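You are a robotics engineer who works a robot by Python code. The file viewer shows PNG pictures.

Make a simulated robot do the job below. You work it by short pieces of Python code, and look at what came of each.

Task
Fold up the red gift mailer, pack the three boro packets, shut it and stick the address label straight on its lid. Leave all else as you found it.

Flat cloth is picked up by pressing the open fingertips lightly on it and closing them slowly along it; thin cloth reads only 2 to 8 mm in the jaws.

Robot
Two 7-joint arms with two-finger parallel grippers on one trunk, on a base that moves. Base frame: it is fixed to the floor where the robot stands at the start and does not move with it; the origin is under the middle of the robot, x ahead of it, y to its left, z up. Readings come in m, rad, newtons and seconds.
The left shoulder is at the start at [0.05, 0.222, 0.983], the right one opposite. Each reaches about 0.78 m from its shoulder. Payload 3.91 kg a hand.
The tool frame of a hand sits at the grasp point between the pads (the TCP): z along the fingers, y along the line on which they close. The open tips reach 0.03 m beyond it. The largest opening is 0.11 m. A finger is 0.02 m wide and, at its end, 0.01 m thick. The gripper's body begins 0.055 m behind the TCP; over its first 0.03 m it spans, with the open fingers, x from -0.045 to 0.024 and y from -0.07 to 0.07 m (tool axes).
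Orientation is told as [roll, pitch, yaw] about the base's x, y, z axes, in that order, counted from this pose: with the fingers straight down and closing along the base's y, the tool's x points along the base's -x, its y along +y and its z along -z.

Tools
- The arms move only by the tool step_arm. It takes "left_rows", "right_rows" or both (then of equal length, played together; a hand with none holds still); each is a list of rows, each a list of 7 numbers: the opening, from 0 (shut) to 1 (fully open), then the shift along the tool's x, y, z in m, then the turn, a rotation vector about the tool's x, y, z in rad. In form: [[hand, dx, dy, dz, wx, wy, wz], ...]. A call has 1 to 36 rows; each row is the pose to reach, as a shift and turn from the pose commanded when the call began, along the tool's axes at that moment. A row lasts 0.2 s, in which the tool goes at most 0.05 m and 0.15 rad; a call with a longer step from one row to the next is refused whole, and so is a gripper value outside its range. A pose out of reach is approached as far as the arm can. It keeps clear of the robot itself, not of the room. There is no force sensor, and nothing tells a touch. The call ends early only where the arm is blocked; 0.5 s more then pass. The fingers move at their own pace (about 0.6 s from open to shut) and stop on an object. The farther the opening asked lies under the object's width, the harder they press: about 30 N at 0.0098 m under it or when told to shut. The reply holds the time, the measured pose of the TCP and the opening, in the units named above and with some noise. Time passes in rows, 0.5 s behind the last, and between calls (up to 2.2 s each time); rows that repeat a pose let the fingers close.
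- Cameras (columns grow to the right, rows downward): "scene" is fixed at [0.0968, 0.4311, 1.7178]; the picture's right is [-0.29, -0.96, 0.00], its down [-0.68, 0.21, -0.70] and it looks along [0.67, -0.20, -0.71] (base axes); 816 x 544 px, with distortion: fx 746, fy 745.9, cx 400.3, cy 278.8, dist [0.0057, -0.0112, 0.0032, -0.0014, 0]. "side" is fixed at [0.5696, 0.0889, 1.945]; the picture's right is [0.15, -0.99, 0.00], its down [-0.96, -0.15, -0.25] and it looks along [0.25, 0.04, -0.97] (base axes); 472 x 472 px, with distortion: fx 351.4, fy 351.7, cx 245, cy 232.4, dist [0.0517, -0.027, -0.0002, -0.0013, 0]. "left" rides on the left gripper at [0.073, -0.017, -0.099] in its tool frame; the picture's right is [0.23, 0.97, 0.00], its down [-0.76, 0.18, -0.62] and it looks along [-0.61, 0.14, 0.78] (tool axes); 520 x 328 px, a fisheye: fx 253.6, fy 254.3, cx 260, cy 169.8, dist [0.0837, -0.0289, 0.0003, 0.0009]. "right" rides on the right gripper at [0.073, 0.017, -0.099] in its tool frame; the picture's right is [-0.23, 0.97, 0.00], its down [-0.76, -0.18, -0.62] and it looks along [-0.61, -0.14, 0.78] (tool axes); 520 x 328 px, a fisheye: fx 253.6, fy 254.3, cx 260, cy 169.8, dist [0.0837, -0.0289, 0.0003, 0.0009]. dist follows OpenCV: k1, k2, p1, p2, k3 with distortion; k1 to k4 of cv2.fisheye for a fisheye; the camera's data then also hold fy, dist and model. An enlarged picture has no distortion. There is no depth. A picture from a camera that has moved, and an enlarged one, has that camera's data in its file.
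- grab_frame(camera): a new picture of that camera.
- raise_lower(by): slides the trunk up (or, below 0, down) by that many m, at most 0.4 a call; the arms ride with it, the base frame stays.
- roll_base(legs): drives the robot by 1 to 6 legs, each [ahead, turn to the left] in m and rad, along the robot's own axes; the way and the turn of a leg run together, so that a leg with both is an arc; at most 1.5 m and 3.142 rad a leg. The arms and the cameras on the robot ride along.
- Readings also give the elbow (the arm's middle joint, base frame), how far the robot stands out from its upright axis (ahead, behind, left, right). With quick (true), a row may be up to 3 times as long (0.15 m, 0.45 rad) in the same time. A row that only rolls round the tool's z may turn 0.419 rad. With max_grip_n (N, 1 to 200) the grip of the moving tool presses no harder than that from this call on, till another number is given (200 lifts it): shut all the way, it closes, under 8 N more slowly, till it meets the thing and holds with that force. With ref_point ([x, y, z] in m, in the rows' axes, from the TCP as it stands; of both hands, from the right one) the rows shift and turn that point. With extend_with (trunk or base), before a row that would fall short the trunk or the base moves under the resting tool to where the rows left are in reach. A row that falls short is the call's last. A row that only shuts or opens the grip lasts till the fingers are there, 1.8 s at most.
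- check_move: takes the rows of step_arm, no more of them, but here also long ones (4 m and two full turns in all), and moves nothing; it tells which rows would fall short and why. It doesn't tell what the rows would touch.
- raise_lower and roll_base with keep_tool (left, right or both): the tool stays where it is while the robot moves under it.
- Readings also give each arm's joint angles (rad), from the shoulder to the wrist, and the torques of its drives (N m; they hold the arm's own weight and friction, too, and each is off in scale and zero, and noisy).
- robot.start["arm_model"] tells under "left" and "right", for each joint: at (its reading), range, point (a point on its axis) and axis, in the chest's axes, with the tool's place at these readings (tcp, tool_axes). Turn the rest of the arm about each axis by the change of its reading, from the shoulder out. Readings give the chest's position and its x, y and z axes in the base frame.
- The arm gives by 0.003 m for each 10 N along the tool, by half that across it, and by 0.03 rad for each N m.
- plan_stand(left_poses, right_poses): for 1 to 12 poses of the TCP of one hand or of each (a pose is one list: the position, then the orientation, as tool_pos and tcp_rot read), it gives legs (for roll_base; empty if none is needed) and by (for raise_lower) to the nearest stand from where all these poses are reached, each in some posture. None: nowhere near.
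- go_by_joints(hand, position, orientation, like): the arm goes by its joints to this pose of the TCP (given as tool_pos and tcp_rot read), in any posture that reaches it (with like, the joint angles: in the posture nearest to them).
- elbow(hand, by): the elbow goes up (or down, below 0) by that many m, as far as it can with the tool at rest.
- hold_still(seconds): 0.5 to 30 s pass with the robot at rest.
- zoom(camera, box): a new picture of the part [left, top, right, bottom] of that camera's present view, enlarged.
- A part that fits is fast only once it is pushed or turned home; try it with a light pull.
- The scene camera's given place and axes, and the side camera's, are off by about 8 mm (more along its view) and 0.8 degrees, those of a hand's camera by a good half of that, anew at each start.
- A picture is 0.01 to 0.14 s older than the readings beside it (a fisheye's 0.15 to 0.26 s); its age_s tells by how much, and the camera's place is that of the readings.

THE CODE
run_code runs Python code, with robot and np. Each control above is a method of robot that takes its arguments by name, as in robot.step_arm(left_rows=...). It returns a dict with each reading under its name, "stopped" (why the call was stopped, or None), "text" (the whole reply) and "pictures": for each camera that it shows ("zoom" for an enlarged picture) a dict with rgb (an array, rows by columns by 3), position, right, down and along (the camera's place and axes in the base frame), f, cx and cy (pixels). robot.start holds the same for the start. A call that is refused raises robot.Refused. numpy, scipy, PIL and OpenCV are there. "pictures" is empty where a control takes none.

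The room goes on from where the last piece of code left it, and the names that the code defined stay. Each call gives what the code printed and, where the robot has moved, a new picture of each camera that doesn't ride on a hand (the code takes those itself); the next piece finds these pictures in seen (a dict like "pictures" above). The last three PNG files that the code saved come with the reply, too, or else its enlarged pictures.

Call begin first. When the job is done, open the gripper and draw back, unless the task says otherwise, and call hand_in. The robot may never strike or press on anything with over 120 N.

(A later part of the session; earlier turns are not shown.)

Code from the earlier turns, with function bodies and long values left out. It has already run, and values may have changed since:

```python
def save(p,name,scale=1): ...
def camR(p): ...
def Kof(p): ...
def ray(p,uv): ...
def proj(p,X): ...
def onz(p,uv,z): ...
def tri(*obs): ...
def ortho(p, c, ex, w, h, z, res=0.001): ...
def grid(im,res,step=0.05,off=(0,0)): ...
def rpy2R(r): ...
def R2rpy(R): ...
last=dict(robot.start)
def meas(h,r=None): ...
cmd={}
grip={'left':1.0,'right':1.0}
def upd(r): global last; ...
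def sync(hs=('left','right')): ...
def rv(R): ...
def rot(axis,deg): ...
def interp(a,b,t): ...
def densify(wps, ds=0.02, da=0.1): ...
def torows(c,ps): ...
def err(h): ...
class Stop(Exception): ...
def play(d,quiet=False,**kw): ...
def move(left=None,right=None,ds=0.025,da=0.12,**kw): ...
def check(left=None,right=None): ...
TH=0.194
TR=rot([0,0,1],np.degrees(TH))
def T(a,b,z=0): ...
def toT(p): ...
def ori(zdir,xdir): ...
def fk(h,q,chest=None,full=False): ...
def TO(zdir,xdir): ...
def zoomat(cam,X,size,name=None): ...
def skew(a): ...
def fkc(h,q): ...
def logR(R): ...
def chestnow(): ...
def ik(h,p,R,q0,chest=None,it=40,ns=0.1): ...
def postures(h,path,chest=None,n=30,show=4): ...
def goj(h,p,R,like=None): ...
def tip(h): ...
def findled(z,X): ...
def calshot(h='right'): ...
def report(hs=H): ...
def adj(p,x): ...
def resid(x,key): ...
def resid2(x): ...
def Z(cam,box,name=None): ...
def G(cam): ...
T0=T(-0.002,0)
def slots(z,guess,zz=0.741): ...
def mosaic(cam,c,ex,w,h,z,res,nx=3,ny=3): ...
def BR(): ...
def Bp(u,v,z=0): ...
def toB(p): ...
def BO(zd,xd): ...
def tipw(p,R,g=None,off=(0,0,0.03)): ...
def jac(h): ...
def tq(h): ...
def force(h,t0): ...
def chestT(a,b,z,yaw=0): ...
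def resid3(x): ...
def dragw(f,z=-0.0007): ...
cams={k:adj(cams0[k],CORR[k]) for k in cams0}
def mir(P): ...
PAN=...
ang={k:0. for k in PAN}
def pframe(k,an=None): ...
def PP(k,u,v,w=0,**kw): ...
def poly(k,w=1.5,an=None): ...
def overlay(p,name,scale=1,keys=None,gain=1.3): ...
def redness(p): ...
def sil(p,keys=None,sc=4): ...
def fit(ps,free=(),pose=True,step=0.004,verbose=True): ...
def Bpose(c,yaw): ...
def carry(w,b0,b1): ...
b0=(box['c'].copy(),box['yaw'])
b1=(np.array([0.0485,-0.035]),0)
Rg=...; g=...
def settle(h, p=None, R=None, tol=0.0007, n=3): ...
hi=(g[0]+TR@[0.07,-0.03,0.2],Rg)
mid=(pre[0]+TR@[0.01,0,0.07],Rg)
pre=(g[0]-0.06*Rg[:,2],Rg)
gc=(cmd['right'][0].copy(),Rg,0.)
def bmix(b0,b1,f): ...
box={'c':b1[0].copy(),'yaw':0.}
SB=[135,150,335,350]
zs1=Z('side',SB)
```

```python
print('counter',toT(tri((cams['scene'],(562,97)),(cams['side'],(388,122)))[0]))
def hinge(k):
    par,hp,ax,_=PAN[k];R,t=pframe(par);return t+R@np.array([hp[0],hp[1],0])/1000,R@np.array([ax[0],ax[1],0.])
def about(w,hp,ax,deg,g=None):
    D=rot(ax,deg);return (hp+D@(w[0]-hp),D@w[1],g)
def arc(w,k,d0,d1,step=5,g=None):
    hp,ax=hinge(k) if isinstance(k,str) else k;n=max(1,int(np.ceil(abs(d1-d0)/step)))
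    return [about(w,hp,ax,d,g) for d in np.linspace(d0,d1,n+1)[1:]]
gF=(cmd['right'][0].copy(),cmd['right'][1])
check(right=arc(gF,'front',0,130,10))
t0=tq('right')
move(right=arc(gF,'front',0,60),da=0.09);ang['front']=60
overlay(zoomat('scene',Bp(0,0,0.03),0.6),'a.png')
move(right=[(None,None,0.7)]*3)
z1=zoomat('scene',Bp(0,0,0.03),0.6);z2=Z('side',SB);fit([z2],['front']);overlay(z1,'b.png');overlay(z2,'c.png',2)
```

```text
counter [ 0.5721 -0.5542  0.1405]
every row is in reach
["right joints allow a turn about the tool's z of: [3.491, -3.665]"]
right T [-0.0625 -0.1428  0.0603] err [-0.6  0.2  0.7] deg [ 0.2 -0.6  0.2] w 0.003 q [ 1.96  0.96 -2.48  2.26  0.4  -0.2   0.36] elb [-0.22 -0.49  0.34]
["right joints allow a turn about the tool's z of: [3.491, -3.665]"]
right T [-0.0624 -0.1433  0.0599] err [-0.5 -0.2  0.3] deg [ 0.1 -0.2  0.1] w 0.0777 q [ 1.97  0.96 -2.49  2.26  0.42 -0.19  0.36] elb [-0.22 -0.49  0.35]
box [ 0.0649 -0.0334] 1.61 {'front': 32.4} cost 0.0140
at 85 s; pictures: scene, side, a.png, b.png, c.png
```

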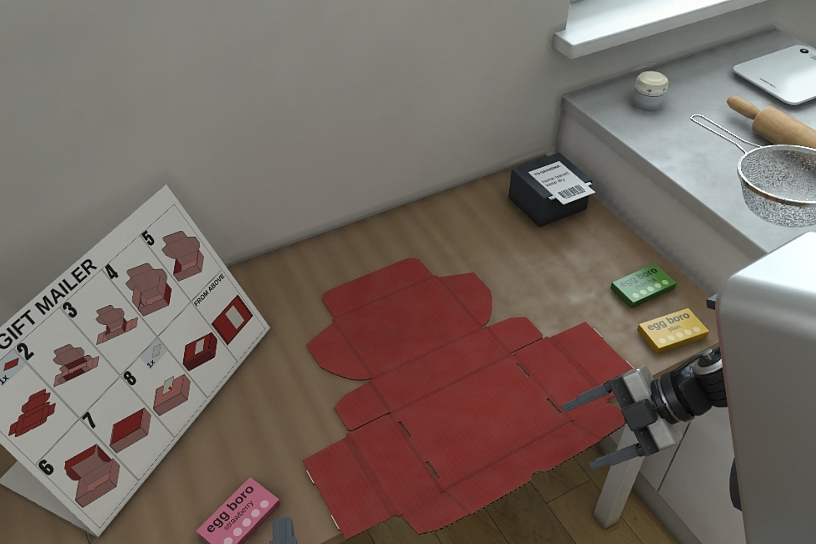

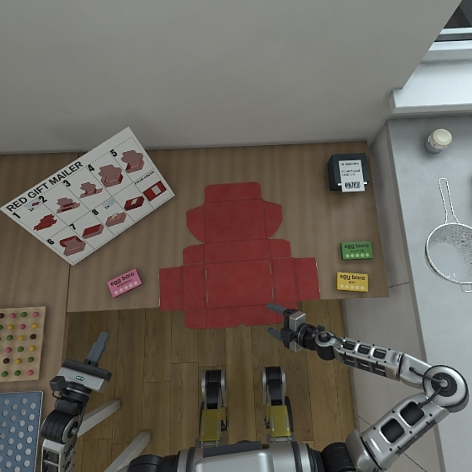

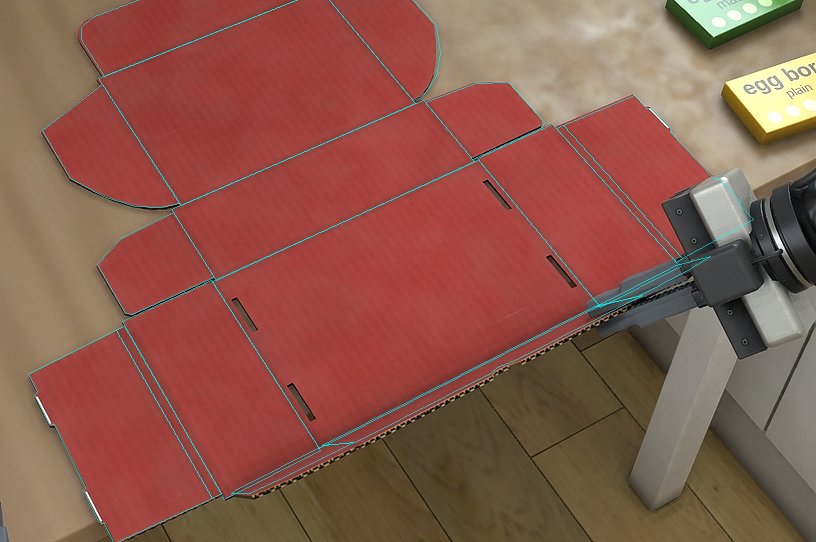

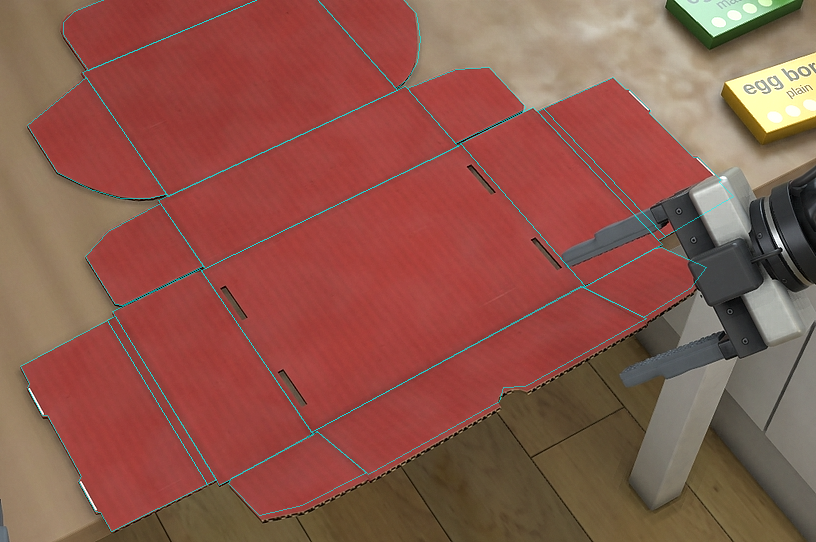

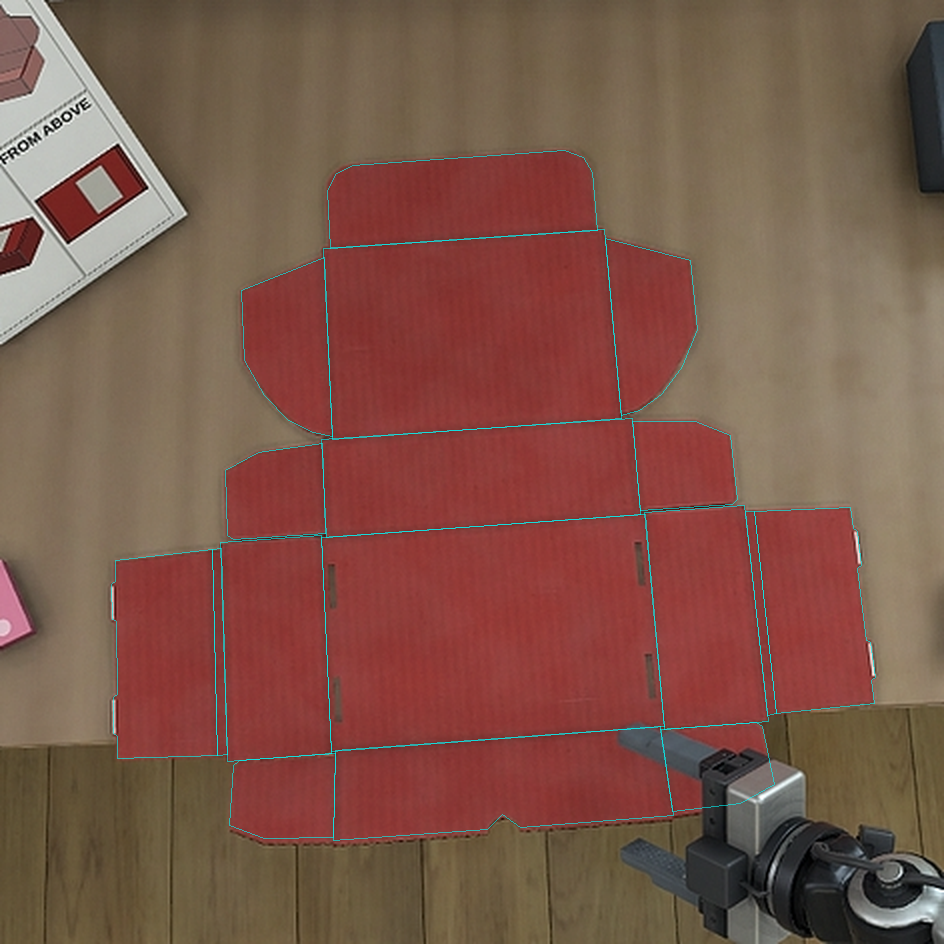

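```python
def pgrasp(k,u,v,zd,xd,g=None,w=0,**kw):
    R,t=pframe(k,{**ang,**kw});Rg=R@ori(zd,xd);return tipw(t+R@np.array([u,v,w])/1000,Rg,g)
ang['front']=28
zd=[np.cos(np.radians(35)),np.sin(np.radians(35)),0]
gF=pgrasp('front',-112,-70,zd,[0,-1,0])
move(right=[(gF[0]-0.01*gF[1][:,2],gF[1],0.7),(gF[0],gF[1],0.4)],ds=0.012,da=0.07);settle('right',gF[0])
move(right=[(None,None,0.)]*4,max_grip_n=30)
gF=(cmd['right'][0].copy(),cmd['right'][1])
check(right=arc(gF,'front',0,100,10))
```

```text
["right joints allow a turn about the tool's z of: [4.887, -3.84]"]
right T [-0.0627 -0.1233  0.0317] err [-0.6  0.8  2. ] deg [-0.   0.1 -0.1] w 0.0437 q [ 1.27  1.   -2.07  2.31 -0.51 -0.74  0.47] elb [-0.23 -0.5   0.23]
["right joints allow a turn about the tool's z of: [4.887, -3.84]"]
right T [-0.0616 -0.1236  0.0295] err [0.  1.4 1.5] deg [ 0.  -0.2 -0.1] w 0.0028 q [ 1.26  1.   -2.07  2.3  -0.53 -0.74  0.47] elb [-0.23 -0.5   0.23]
every row is in reach
at 91 s; pictures: scene, side
```

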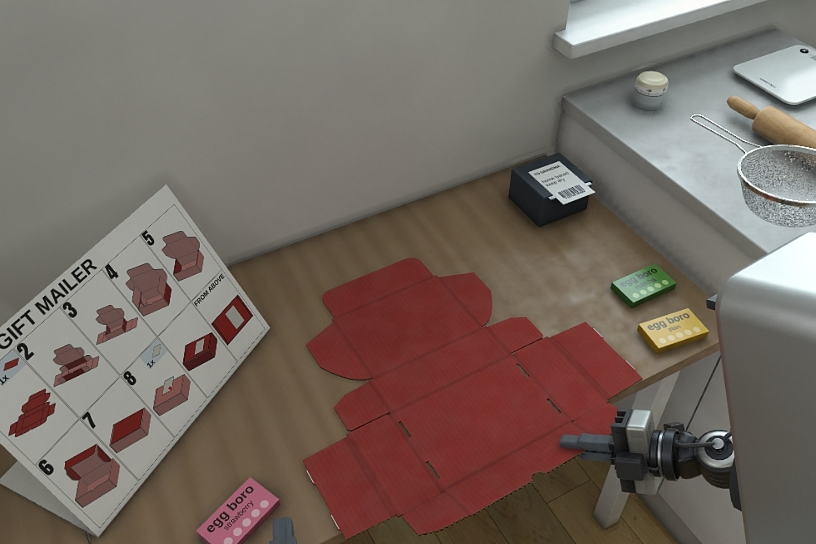

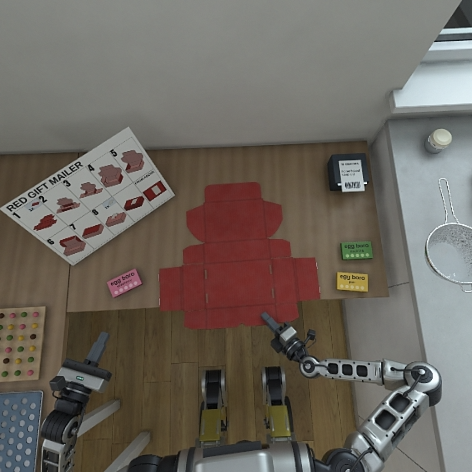

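```python
move(right=arc(gF,'front',0,94)+[None]*3,da=0.09);ang['front']=122
print(tq('right'))
overlay(zoomat('scene',Bp(0,0,0.03),0.55),'a.png')
move(right=arc(gF,'front',94,60),da=0.09);print(tq('right'))
move(right=[(None,None,g_) for g_ in (0.06,0.1,0.15,0.2,0.3,0.4,0.4)]);print(tq('right'));ang['front']=88
z1=zoomat('scene',Bp(0,0,0.03),0.55);z2=Z('side',SB);fit([z2]);overlay(z1,'b.png');overlay(z2,'c.png',2)
```

```text
["right joints allow a turn about the tool's z of: [4.189, -2.094]"]
right T [ 0.0205 -0.1222  0.054 ] err [-0.5  0.4  1.9] deg [-0.1 -0.4 -0.1] w 0.0028 q [ 1.53  0.49 -1.88  1.14  2.49 -1.37 -0.99] elb [-0.13 -0.38  0.27]
[13.34 -0.27  2.64  0.3   0.09 -0.43 -0.04]
["right joints allow a turn about the tool's z of: [4.363, -2.269]"]
right T [-0.0139 -0.1224  0.0641] err [-1.5  1.1  3.8] deg [ 0.  -0.   0.1] w 0.0028 q [ 1.67  0.8  -1.94  1.83  1.99 -0.77 -0.83] elb [-0.18 -0.45  0.3 ]
[10.03  0.24  3.03 -1.08 -0.16 -0.18 -0.16]
["right joints allow a turn about the tool's z of: [4.363, -2.269]"]
right T [-0.0117 -0.1229  0.0615] err [0.7 0.7 1.2] deg [-0.2  0.3  0. ] w 0.0437 q [ 1.66  0.8  -1.94  1.82  2.   -0.78 -0.83] elb [-0.17 -0.45  0.3 ]
[13.67 -0.16  5.    0.65  0.18  0.39 -0.06]
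box [ 0.0651 -0.0323] 1.77 {} cost 0.0147
at 99 s; pictures: scene, side, a.png, b.png, c.png
```

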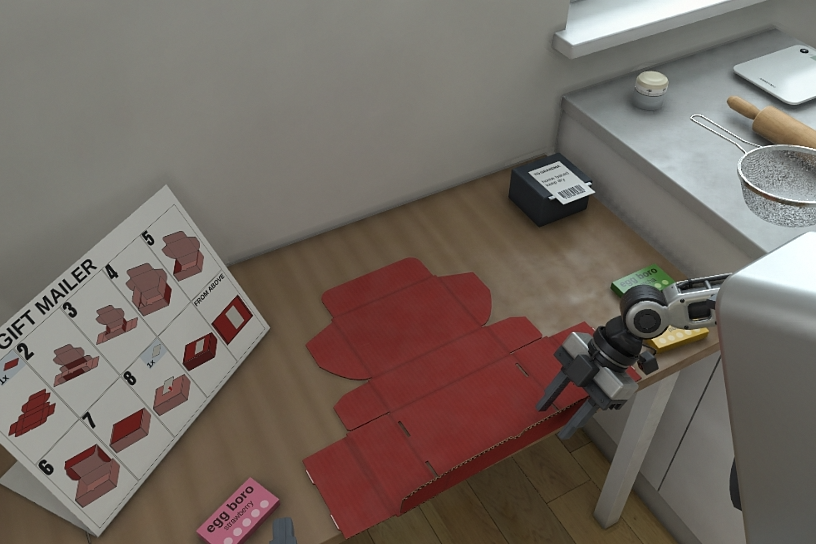

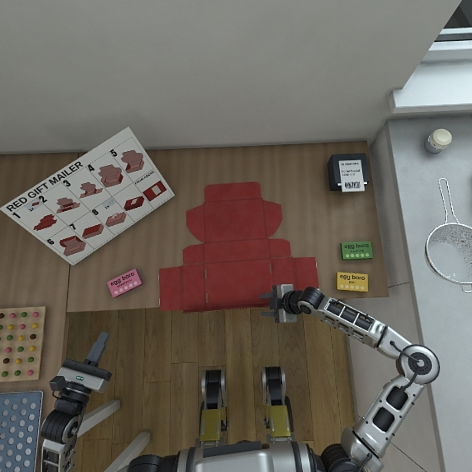

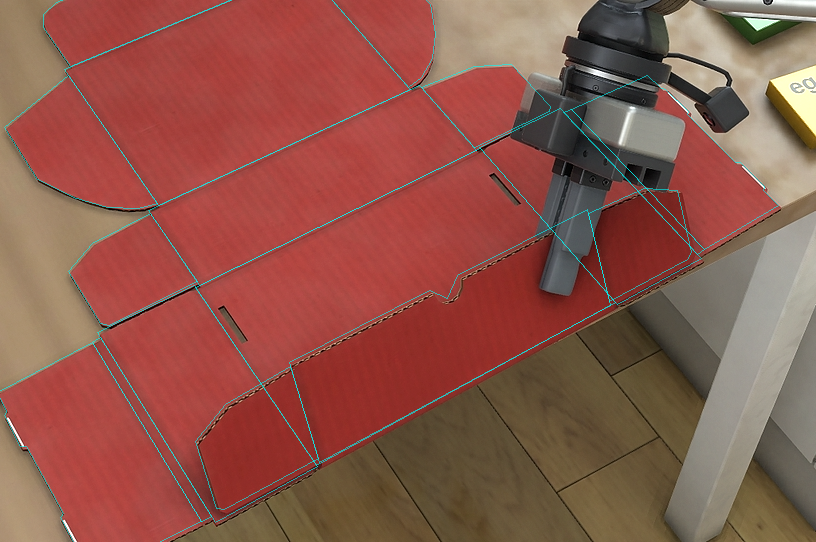

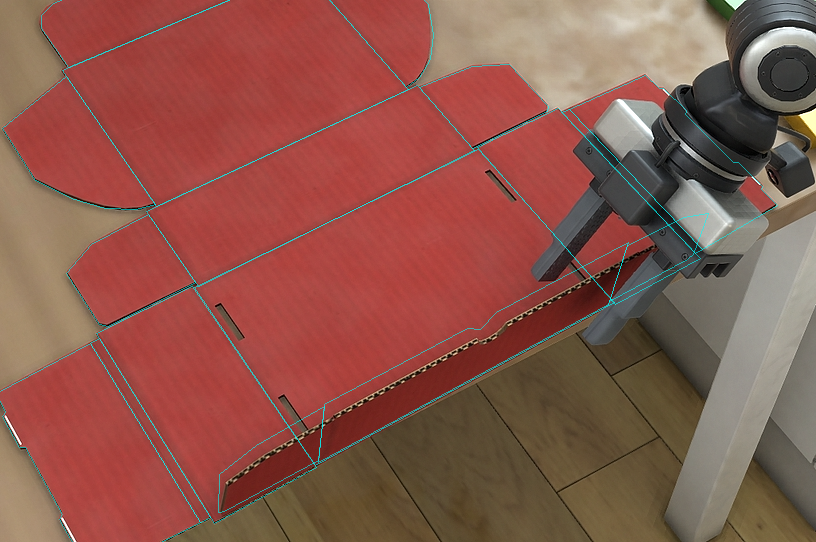

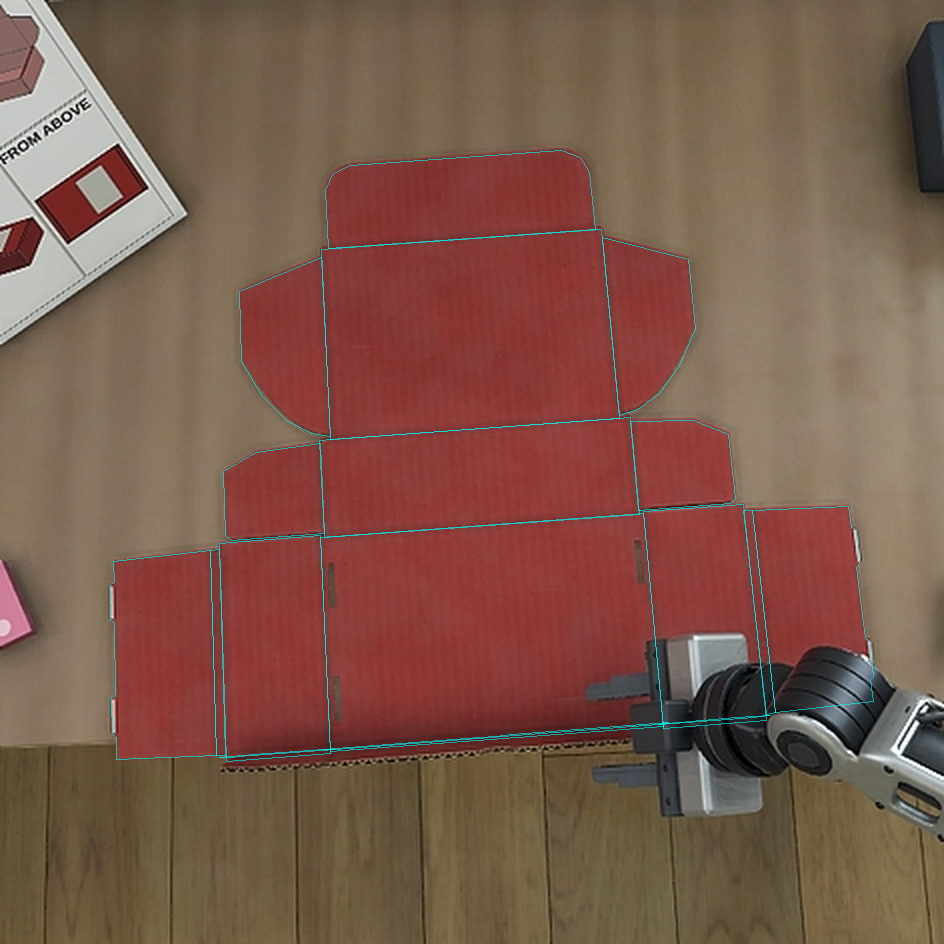

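```python
from scipy.optimize import minimize_scalar
def solveang(k,pt,p,uv,key=None):
    key=key or k
    f=lambda a:np.linalg.norm(proj(p,PP(k,*pt,**{key:a}))[0]-np.array(uv))
    r=minimize_scalar(f,bounds=(ang[key]-40,ang[key]+40),method='bounded');print(key,round(r.x,1),'res px',round(r.fun,1));return r.x
solveang('front',(-138.5,0,0),z1,(487,341));ang['front']=solveang('front',(-149.3,0,0),z2,(500/2,757/2))
zd=[np.cos(np.radians(30)),np.sin(np.radians(30)),0]
gF=pgrasp('front',-116,-60,zd,[0,-1,0])
move(right=[(gF[0],gF[1],0.4)],ds=0.012,da=0.07,quiet=True);print(settle('right',gF[0]))
move(right=[(None,None,0.)]*4,max_grip_n=30,quiet=True)
gF=(meas('right')[0],cmd['right'][1]);b0=(box['c'].copy(),box['yaw']);b1=(np.array([0.035,-0.035]),0.)
gF=carry(gF,b0,b1);move(right=[(gF[0],gF[1],0.)],ds=0.008,da=0.02);box={'c':b1[0].copy(),'yaw':0.}
a0=ang['front']
check(right=arc(gF,'front',0,138-a0,10))
```

```text
front 81.7 res px 1.5
front 78.1 res px 1.5
[-0.6484  0.79    1.9381]
["right joints allow a turn about the tool's z of: [3.316, -2.618]"]
right T [-0.0549 -0.11    0.0678] err [ 0.5 -0.7  0. ] deg [ 0.1 -0.3 -0. ] w 0.0026 q [ 1.84  0.79 -2.12  2.13  1.48 -0.61 -0.29] elb [-0.18 -0.46  0.34]
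every row is in reach
at 104 s; pictures: scene, side
```

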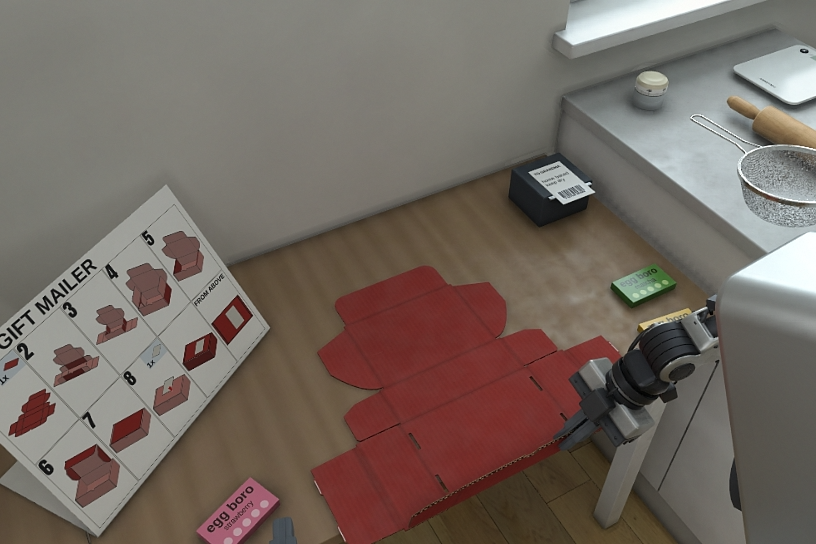

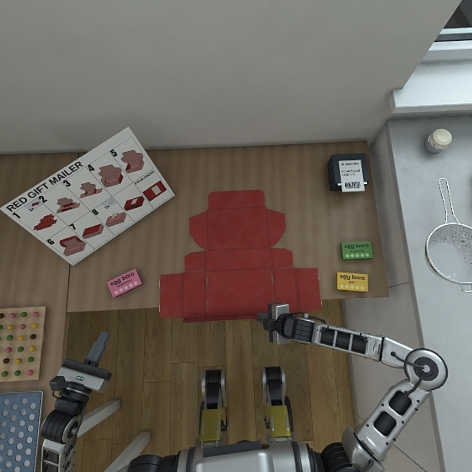

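```python
from matplotlib.path import Path as MPath
```

```text
Traceback (most recent call last):
  File "code33", line 2, in <module>
    from matplotlib.path import Path as MPath
ModuleNotFoundError: No module named 'matplotlib'
at 104 s; pictures: none, as the robot has not moved
```

```python
def boxpts(lo,hi,d=0.008):
    ax=[np.linspace(a,b,max(2,int(np.ceil((b-a)/d))+1)) for a,b in zip(lo,hi)]
    X=np.array(np.meshgrid(*ax,indexing='ij')).reshape(3,-1).T
    return X[np.any(np.isclose(X,lo)|np.isclose(X,hi),axis=1)]
_body=np.r_[boxpts((-0.03,-0.066,-0.108),(0.025,0.066,-0.055)),boxpts((-0.045,-0.02,-0.09),(-0.03,0.02,-0.055))]
_wr=np.array([(0.036*np.cos(a),0.036*np.sin(a),z) for a in np.linspace(0,6.28,20) for z in np.linspace(-0.11,-0.16,6)]+[(0.045*np.cos(a)*np.cos(b),0.045*np.sin(a)*np.cos(b),-0.19+0.045*np.sin(b)) for a in np.linspace(0,6.28,20) for b in np.linspace(-1.4,1.4,9)])
_cam={h:np.array([0.082,s*0.019,-0.111])+boxpts((-0.017,)*3,(0.017,)*3) for h,s in (('left',-1),('right',1))}
def gpts(h,w):
    p,R=w[:2];g=w[2] if len(w)>2 and w[2] is not None else grip[h];o=g*0.055
    f=np.r_[boxpts((-0.01,o,0),(0.01,o+0.01,0.03),0.005),boxpts((-0.01,o,-0.055),(0.01,o+0.015,0),0.005)]
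    return {k:p+v@R.T for k,v in (('fing+',f),('fing-',f*[1,-1,1]),('body',_body),('wrist',_wr),('cam',_cam[h]))}
def pdist(k,X,an=None):
    R,t=pframe(k,an);L=(X-t)@R;P=np.array(PAN[k][3])/1000;Q=np.roll(P,-1,0);E=Q-P
    D=L[:,None,:2]-P[None];s=np.clip((D*E).sum(2)/(E*E).sum(1),0,1);d2=np.linalg.norm(D-s[...,None]*E,axis=2).min(1)
    y=L[:,1:2];cr=((P[:,1]>y)!=(Q[:,1]>y))&(L[:,:1]<P[:,0]+(y-P[:,1])*E[:,0]/np.where(E[:,1]==0,1e-9,E[:,1]))
    d2[cr.sum(1)%2==1]=0
    return np.hypot(d2,L[:,2])-0.0014
def tdist(X):
    L=toT(X);return np.where(L[:,0]>0,L[:,2],np.where(L[:,2]>0,np.hypot(L[:,0],L[:,2]),np.where(L[:,2]>-0.04,-L[:,0],np.hypot(L[:,0],L[:,2]+0.04))))
from scipy.spatial import cKDTree
def clear(h,ws,ans=None,thr=0.012,other=None,skip=()):
    best={}
    if other is not None:
        oh='left' if h=='right' else 'right'
    for i,w in enumerate(ws):
        an={**ang,**(ans[i] if ans else {})}
        if other is not None:
            ow=other[i] if isinstance(other,list) else other;tree=cKDTree(np.vstack(list(gpts(oh,ow).values())))
        for part,X in gpts(h,w).items():
            ds={'table':tdist(X).min()}
            for k in PAN: ds[k]=pdist(k,X,an).min()
            if other is not None: ds['OTHER']=tree.query(X)[0].min()-0.015
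            for k,d in ds.items():
                if d<thr and k not in skip and ((part,k) not in best or d<best[(part,k)][0]): best[(part,k)]=(d,i)
    print(h,'; '.join('%s/%s %.0fmm@%d'%(a,b,d*1000,i) for (a,b),(d,i) in sorted(best.items(),key=lambda x:x[1][0])) or 'clear')
ws=arc(gF,'front',0,138-a0,10,g=0.025);clear('right',ws,[{'front':a} for a in np.linspace(a0,138,len(ws)+1)[1:]],thr=0.025)
```

```text
right fing+/front -0mm@5; fing-/front 0mm@4; fing-/base 15mm@5; body/outR 18mm@5; fing-/table 19mm@5; body/base 19mm@5; body/table 21mm@5; fing+/efR 23mm@5; fing-/efR 23mm@3; fing+/base 24mm@5
at 104 s; pictures: none, as the robot has not moved
```

```python
move(right=arc(gF,'front',0,138-a0)+[None]*3,da=0.09);ang['front']=138
overlay(zoomat('scene',Bp(0,0,0.03),0.55),'a.png')
move(right=arc(gF,'front',138-a0,90-a0),da=0.09)
move(right=[(None,None,g_) for g_ in (0.06,0.1,0.15,0.2,0.3,0.3)],quiet=True);ang['front']=90
move(right=[(cmd['right'][0]-0.07*cmd['right'][1][:,2],None)])
z1=zoomat('scene',Bp(0,0,0.03),0.55);z2=Z('side',SB);fit([z2]);overlay(z1,'b.png');overlay(z2,'c.png',2)
```

```text
["right joints allow a turn about the tool's z of: [4.014, -2.269]"]
right T [ 0.0086 -0.107   0.0487] err [-0.3  2.3  2. ] deg [ 0.1 -0.4  0.1] w 0.0026 q [ 1.41  0.34 -1.77  0.89  2.49 -1.67 -0.86] elb [-0.12 -0.33  0.24]
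["right joints allow a turn about the tool's z of: [4.014, -2.443]"]
right T [-0.0423 -0.1084  0.0686] err [-1.   0.9 -0.6] deg [ 0.3  0.  -0. ] w 0.0026 q [ 1.62  0.79 -1.84  1.94  1.79 -0.87 -0.55] elb [-0.18 -0.45  0.3 ]
["right joints allow a turn about the tool's z of: [4.014, -2.443]"]
right T [-0.0416 -0.143   0.129 ] err [-0.2  1.3 -0.9] deg [ 0.2  0.2 -0. ] w 0.0332 q [ 1.77  0.91 -1.79  1.97  1.96 -1.02 -0.62] elb [-0.2  -0.48  0.32]
box [ 0.0356 -0.0354] -0.2 {} cost 0.0159
at 113 s; pictures: scene, side, a.png, b.png, c.png
```

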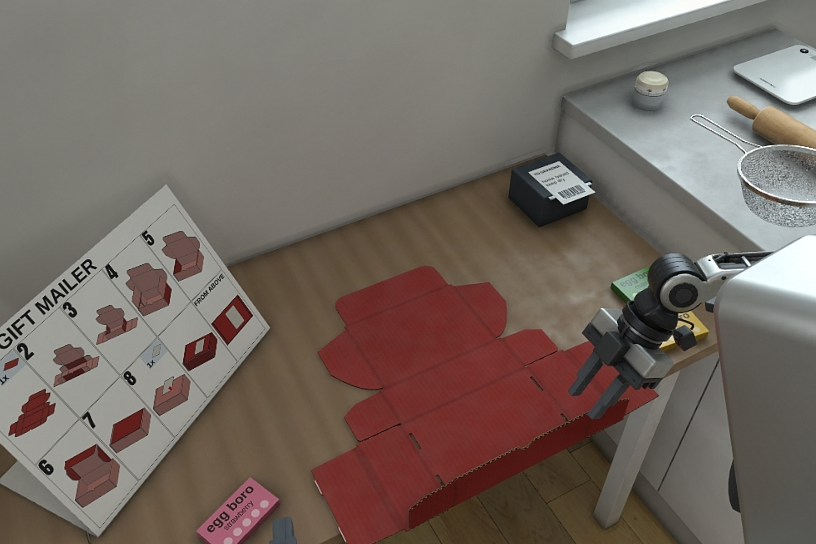

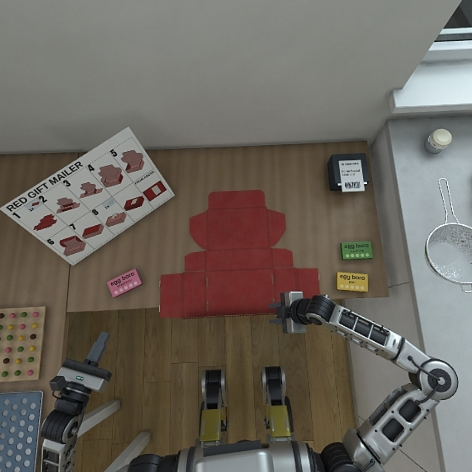

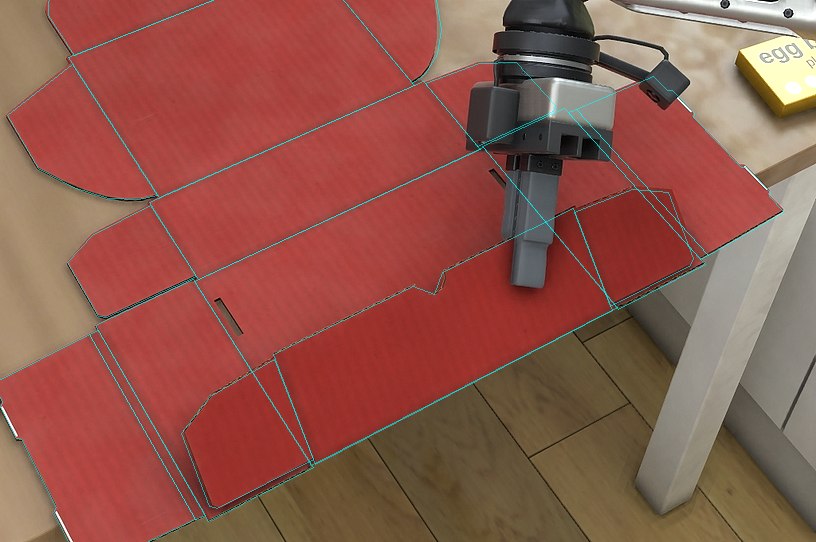

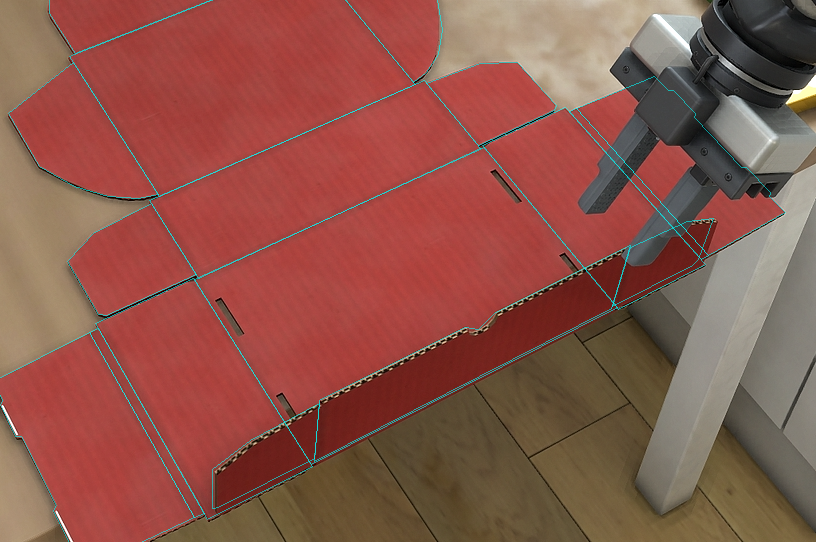

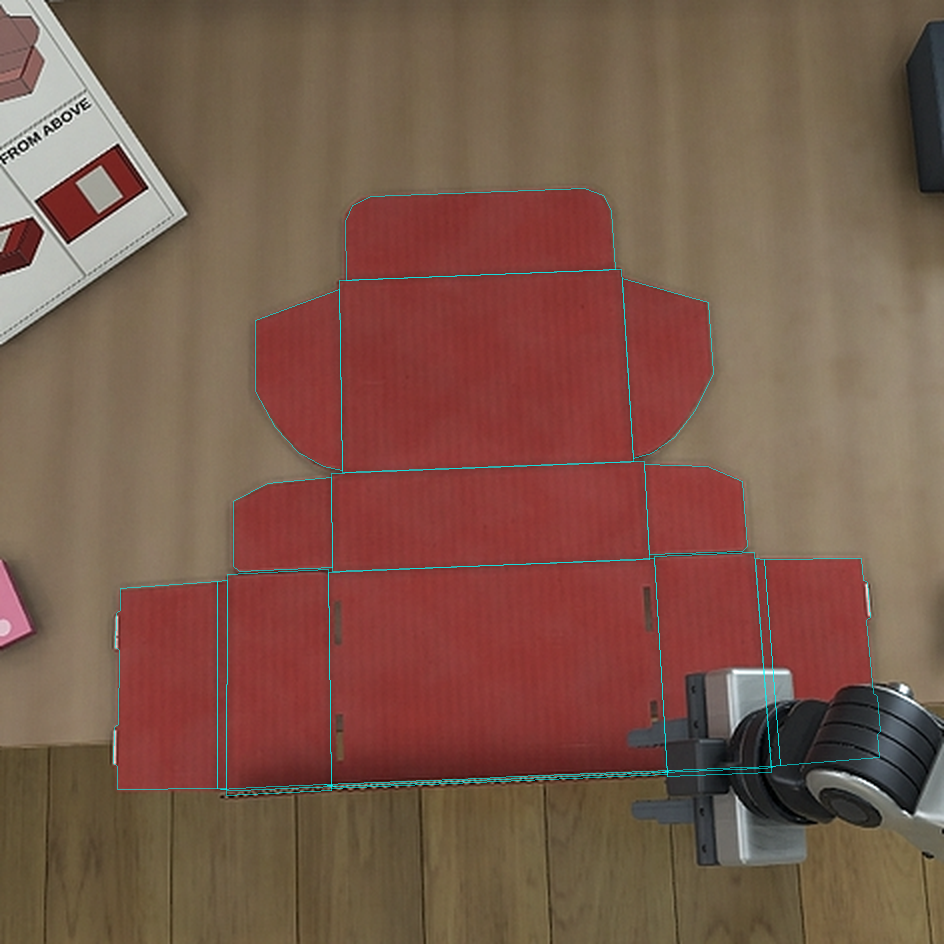

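```python
ang['front']=89
move(right=[(T(-0.10,-0.22,0.17),None,0.)],quiet=True)
r=upd(robot.roll_base(legs=[[0.075,0]]));sync();print(toT(chestnow()[0]));report()
RL=BO([0,0,-1],[1,0,0])
hl=tipw(Bp(0.125,0.02,0.003),RL,0.8)
postures('left',[(hl[0]+[0,0,0.15],RL),hl],show=4)
hd=np.radians(38);Rr=BO([np.cos(hd),np.sin(hd),0.12],[0,-1,0])
hb,ab=hinge('back')
def underw(th,dz=0):
    # upper front edge of the closed fingers under base point (u=-0.056,v=-0.02)
    c=hb+rot(ab,-th)@(Bp(-0.056,-0.02,0)-hb)
    return tipw(c+[0,0,dz],Rr,0.,off=(0.0,0.0,0.03))[0]-np.array([0,0,0.009]),Rr,0.
wsR=[underw(0,-0.015)]+[underw(t) for t in range(0,61,10)]
pre=(wsR[0][0]-0.05*Rr[:,2],Rr,0.)
ps=postures('right',[(pre[0]+[0,0,0.06],Rr),pre]+wsR,show=4)
clear('right',[pre]+wsR[:2],thr=0.02)
```

```text
[-0.3727 -0.0335  0.2917]
left T [-0.0242  0.33    0.2404] err [0. 0. 0.] deg [0. 0. 0.] w 0.0 q [-0.78  0.87  1.16  2.45 -1.61  0.82 -0.09] elb [-0.45  0.43  0.16]
right T [-0.0258 -0.2189  0.1703] err [0. 0. 0.] deg [0. 0. 0.] w 0.0 q [ 1.85  1.26 -1.72  2.18  2.04 -1.21 -0.7 ] elb [-0.22 -0.53  0.32]
left margin 0.39 q0 [ 1.79  0.09 -1.68  1.01 -1.34  1.62  0.9 ] q1 [ 1.54  0.09 -1.79  1.02 -1.48  1.37  0.92] elbowT [-0.03  0.2   0.36] minz 0.28 
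left margin 0.23 q0 [ 1.64  0.08 -1.37  1.01  1.52 -1.78 -2.23] q1 [ 1.42  0.1  -1.56  1.02  1.45 -1.49 -2.23] elbowT [-0.03  0.2   0.31] minz 0.25 
left margin 0.23 q0 [ 2.1  -0.06 -2.34  1.01 -0.67  1.32  0.71] q1 [ 1.72  0.01 -2.14  1.02 -1.12  1.18  0.86] elbowT [-0.06  0.16  0.43] minz 0.32 
left margin 0.00 q0 [ 1.43 -0.01 -0.94  1.    1.07 -2.   -2.3 ] q1 [ 1.28  0.08 -1.28  1.02  1.19 -1.64 -2.26] elbowT [-0.03  0.17  0.26] minz 0.21 
right margin 0.28 q0 [-0.32  0.8  -0.85  2.19  1.11  0.5  -2.54] q1 [-0.23  0.28 -0.42  2.23  0.69 -0.24 -2.17] elbowT [-0.38 -0.46  0.08] minz 0.01 
right margin 0.28 q0 [-0.53  0.61 -0.58  2.19  0.58  0.3  -2.1 ] q1 [-0.19  0.35 -0.48  2.23  0.41 -0.19 -1.85] elbowT [-0.43 -0.42  0.07] minz 0.01 
right margin 0.28 q0 [-0.67  0.36 -0.36  2.19 -0.53  0.29 -1.09] q1 [-0.1   0.49 -0.6   2.23 -0.39 -0.19 -0.95] elbowT [-0.48 -0.36  0.06] minz 0.02 
right margin 0.28 q0 [ 0.67  0.9  -1.99  2.19 -1.56 -1.15  0.4 ] q1 [ 0.65  0.86 -1.47  2.23 -1.13 -0.76  0.19] elbowT [-0.2  -0.48  0.13] minz 0.09 CUR
right fing-/base -1mm@2; fing-/front -1mm@2; fing+/base 8mm@2; fing+/front 12mm@2; fing+/table 13mm@1; fing-/table 14mm@1
at 115 s; pictures: scene, side
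```

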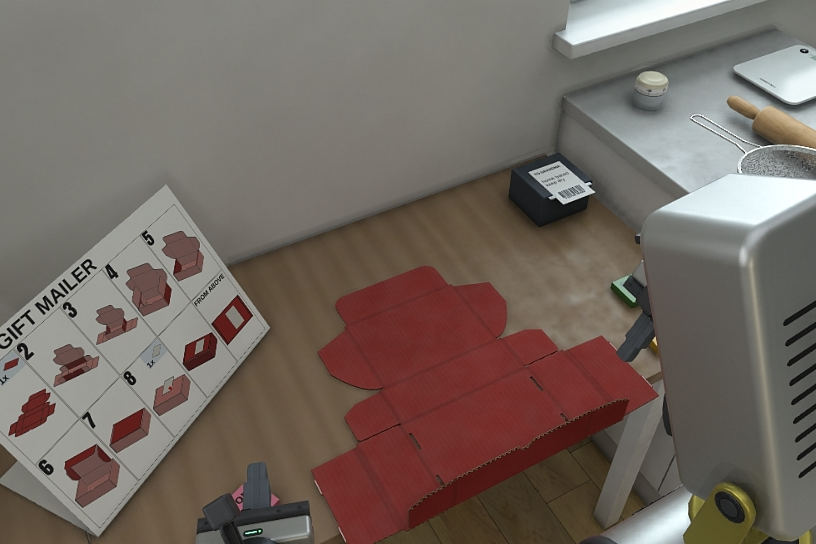

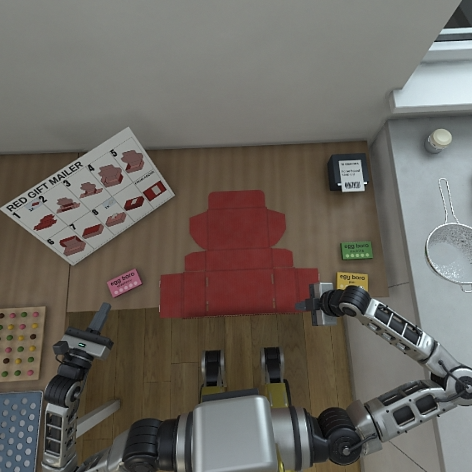

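```python
print('counter near',toT(onz(cams['side'],[(388,122),(437,471)],T0[2]+0.1405)))
def press(h,w,depth=0.006,z0=0.012):
    # w: pose with tips on the surface; come down and press 'depth' under it
    move(**{h:[(w[0]+[0,0,z0],w[1],w[2])]},quiet=True);settle(h,w[0]+[0,0,z0],tol=0.001,n=1);t0=tq(h);c=cmd[h][0].copy()
    move(**{h:[(c-[0,0,z0+depth],None)]},ds=0.005,quiet=True);print(h,'press F',(force(h,t0)@TR).round(1),'tip',toB(tip(h)));report([h])
w1=(T(0.05,0.15,0.24),TO([0.5,-0.2,-0.8],[1,0,0]),0.8);w2=(hl[0]+[0,0,0.12],RL,0.8)
check(left=[w1,w2,hl])
```

```text
counter near [[ 0.5689 -0.5571  0.1405]
 [-0.4591 -0.5356  0.1405]]
every row is in reach
at 115 s; pictures: scene, side
```

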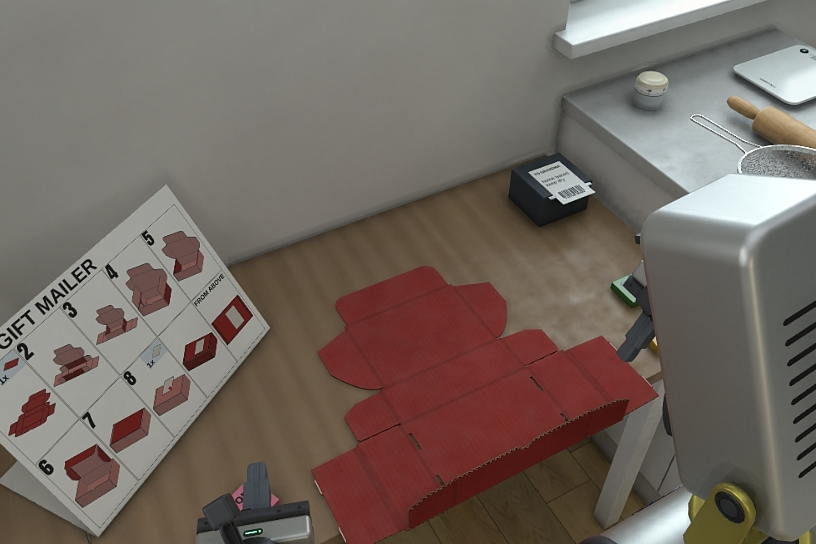

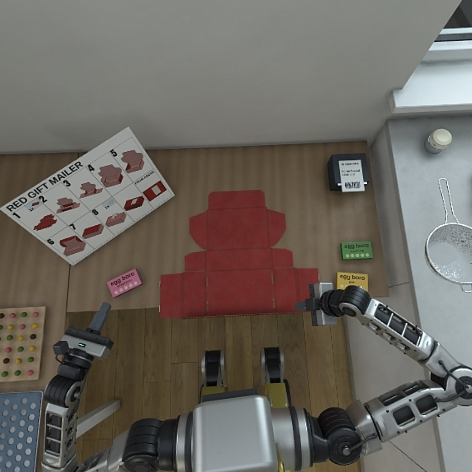

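```python
def basepose():
    x,y,th=last['robot x, y, heading'];p=toT([x,y,T0[2]]);return p[0],p[1],th-TH
print(basepose())
r=upd(robot.roll_base(legs=[[-0.05,0],[0,-0.35],[-0.175,0],[0,0.35]]));print(r['stopped'],basepose())
a,b,th=basepose()
r=upd(robot.roll_base(legs=[[0,-th],[-0.365-a,0]] if abs(th)>0.01 else [[-0.365-a,0]]));print(r['stopped'],basepose());sync();report()
check(left=[w1,w2,hl])
```

```text
(np.float64(-0.37113007290252464), np.float64(-0.035430618054963406), 0.006000000000000005)
None (np.float64(-0.5883252087810324), np.float64(0.02670707542263953), 0.0020000000000000018)
None (np.float64(-0.3684430634516058), np.float64(0.0280420530737253), 0.0040000000000000036)
left T [-0.014   0.3876  0.2379] err [0. 0. 0.] deg [0. 0. 0.] w 0.0 q [-0.78  0.87  1.16  2.45 -1.61  0.82 -0.09] elb [-0.44  0.49  0.16]
right T [-0.0176 -0.1613  0.1703] err [0. 0. 0.] deg [0. 0. 0.] w 0.0 q [ 1.85  1.26 -1.72  2.18  2.04 -1.21 -0.7 ] elb [-0.21 -0.47  0.32]
left hand would fall short: row 1, 2 (row 1: joint 4 at its end (1 is at the shoulder); short by 0.216 m and 0.681 rad; another posture of the arm reaches the last pose; with extend_with the robot looks for a place from which the rows are in reach)
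at 121 s; pictures: scene, side
```

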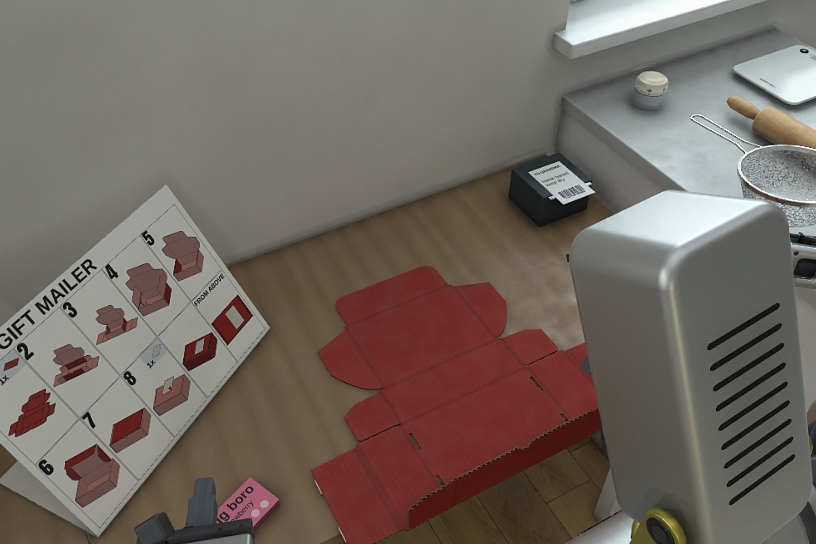

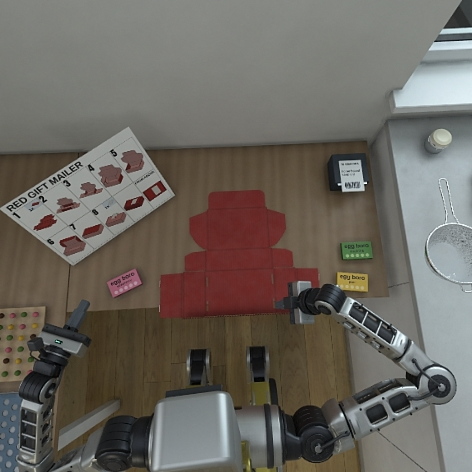

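```python
hl=tipw(Bp(0.125,0.03,0.003),RL,0.8);w2=(hl[0]+[0,0,0.15],RL,0.8)
ps=postures('left',[w2,hl],show=3)
move(left=[(T(0.06,0.2,0.26),TO([0.8,-0.5,-0.4],[0,0,1]),0.8)],ds=0.04)
```

```text
left margin 0.35 q0 [ 1.77 -0.05 -1.64  0.89 -1.37  1.64  0.94] q1 [ 1.52 -0.05 -1.76  0.91 -1.49  1.39  0.95] elbowT [-0.02  0.21  0.35] minz 0.27 
left margin 0.35 q0 [ 1.84 -0.06 -1.78  0.89  1.92 -1.57 -2.23] q1 [ 1.53 -0.05 -1.78  0.91  1.66 -1.38 -2.19] elbowT [-0.03  0.21  0.37] minz 0.27 
left margin 0.26 q0 [ 2.04 -0.14 -2.22  0.89 -0.76  1.39  0.8 ] q1 [ 1.67 -0.1  -2.07  0.91 -1.16  1.24  0.91] elbowT [-0.05  0.19  0.41] minz 0.31 
['left hand out of reach, approached as far as the arm can: row 3 (row 3: joint 4 at its end (1 is at the shoulder); short by 0.035 m and 0.035 rad)', "left joints allow a turn about the tool's z of: [3.316, -2.967]"]
left T [0.0114 0.3248 0.2458] err [-48.6 124.8 -14.2] deg [-1.3 -3.   8.5] w 0.088 q [-0.72  1.11  1.    2.51 -1.82  0.77  0.21] elb [-0.39  0.52  0.2 ]
at 122 s; pictures: scene, side
```

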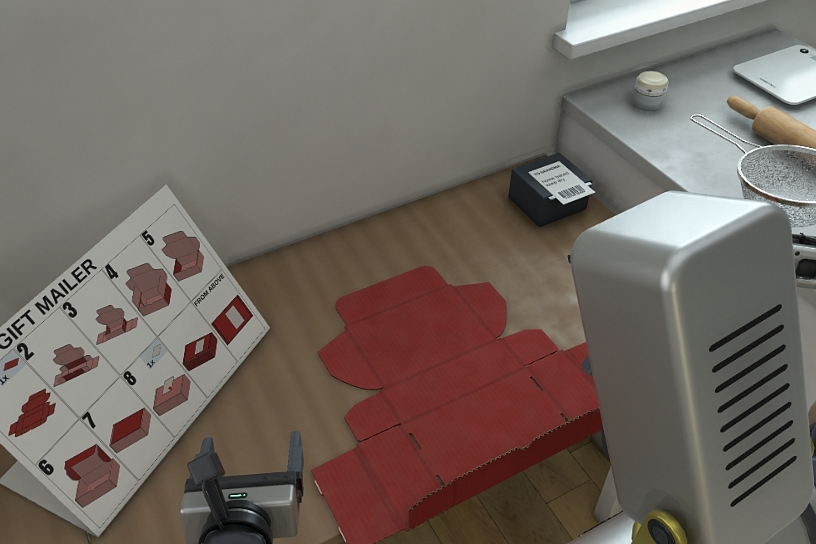

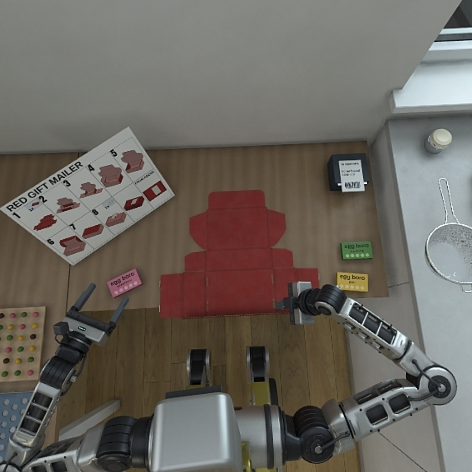

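```python
def precheck(d):
    hs=list(d);N=len(d[hs[0]]);idx=sorted(set(np.linspace(0,N-1,min(N,36)).round().astype(int)))
    if any(np.linalg.norm(rv(cmd[h][1].T@d[h][k][1]))>3.0 for h in hs for k in idx): idx=idx[:len(idx)//2]
    t=robot.check_move(**{h+'_rows':torows(cmd[h],[d[h][k] for k in idx]) for h in hs})['text']
    if 'every row is in reach' not in t: raise Stop('precheck (%d rows): '%len(idx)+t)
def play(d,quiet=False,chk=True,**kw):
    hs=list(d);N=len(d[hs[0]]);i=0
    if chk and N>2: precheck(d)
    while i<N:
        j=min(N,i+36)
        for k in range(i,j):
            if any(np.linalg.norm(rv(cmd[h][1].T@d[h][k][1]))>2.8 for h in hs): j=k;break
        r=upd(robot.step_arm(**{h+'_rows':torows(cmd[h],d[h][i:j]) for h in hs},**kw))
        for h in hs: cmd[h]=d[h][j-1][:2];grip[h]=d[h][j-1][2]
        extra=[l for l in r['text'].split('\n') if not any(l.startswith(s) for s in ('time','left_','right_','trunk travel','robot x','stands out','chest','left joints allow','right joints allow'))]
        if extra: print(extra)
        if r['stopped'] or 'out of reach' in r['text'] or any(np.linalg.norm(err(h)[0])>20 for h in hs):
            print('STOPPED',r['stopped']);report(hs);sync(hs);raise Stop(r['stopped'])
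        i=j
    if not quiet: report(hs)
    return r
sync(['left'])
goj('left',*w2[:2],ps[0][1])
press('left',hl,0.006)
```

```text
left T [ 0.1598 -0.0065  0.1827] err [-1.  -0.7 -0.3] deg [-0.1  0.2  0. ] w 0.088 q [ 1.75 -0.05 -1.6   0.88 -1.4   1.66  0.93] elb [-0.02  0.21  0.34]
left press F [-0.9  0.5  9.7] tip [0.1258 0.0313 0.0015]
left T [ 0.1616 -0.0046  0.0315] err [-1.1  0.6  2.2] deg [-0.1  0.2  0. ] w 0.088 q [ 1.51 -0.06 -1.75  0.88 -1.5   1.4   0.94] elb [-0.02  0.21  0.27]
at 131 s; pictures: scene, side
```

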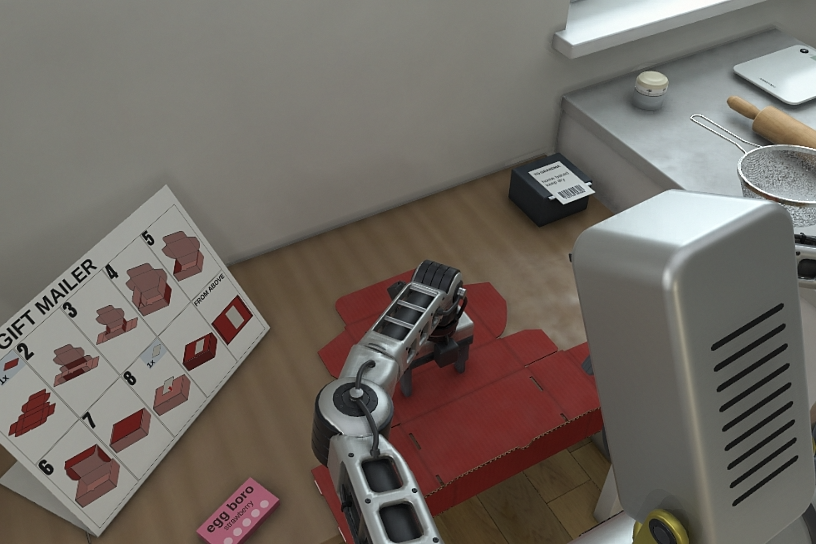

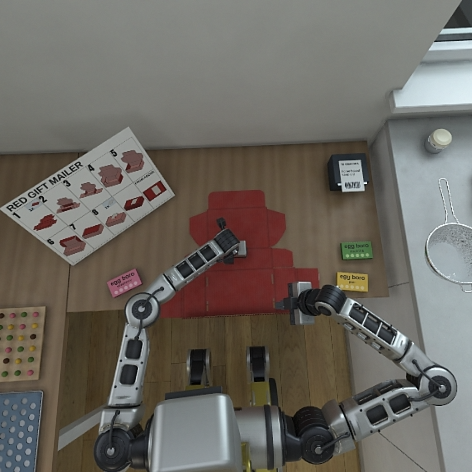

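```python
move(left=[(cmd['left'][0]-[0,0,0.003],None)],quiet=True)
hd=np.radians(42);Rr=BO([np.cos(hd),np.sin(hd),0.12],[0,-1,0])
def underw(th,dz=0):
    c=hb+rot(ab,-th)@(Bp(-0.057,-0.01,0)-hb)
    return tipw(c+[0,0,dz],Rr,0.)[0]-np.array([0,0,0.009]),Rr,0.
wsR=[underw(0,-0.015)]+[underw(t) for t in range(0,61,5)]
pre=(wsR[0][0]-0.06*Rr[:,2],Rr,0.)
path=[(T(-0.11,-0.12,0.15),BO([0.4,0.6,-0.6],[0,-1,0]),0.),(pre[0]+[0,0,0.06],Rr,0.),pre,wsR[0]]
d=densify({'right':path});clear('right',d['right'][::2]+[wsR[0]],thr=0.02)
move(right=path)
overlay(Z('side',SB),'a.png',2)
```

```text
right fing-/base 12mm@12; fing-/front 12mm@12; fing+/table 13mm@12; fing-/table 15mm@12; fing+/front 15mm@9
Traceback (most recent call last):
  File "code41", line 11, in <module>
    move(right=path)
    ~~~~^^^^^^^^^^^^
  File "code8", line 48, in move
    return play(densify(w,ds,da),**kw)
  File "code40", line 9, in play
    if chk and N>2: precheck(d)
                    ~~~~~~~~^^^
  File "code40", line 6, in precheck
    if 'every row is in reach' not in t: raise Stop('precheck (%d rows): '%len(idx)+t)
                                         ^^^^^^^^^^^^^^^^^^^^^^^^^^^^^^^^^^^^^^^^^^^^^
Stop: precheck (22 rows): right hand would fall short: row 3, 4, 5, 6, 7, 8, 9, 10, 11, 12, 13, 14, 15, 16, 17, 18, 19, 20, 21, 22 (row 3: joint 4 at its end (1 is at the shoulder); short by 0.003 m and 0.017 rad; another posture of the arm reaches the last pose; with extend_with the robot looks for a place from which the rows are in reach)
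at 131 s; pictures: scene, side
```

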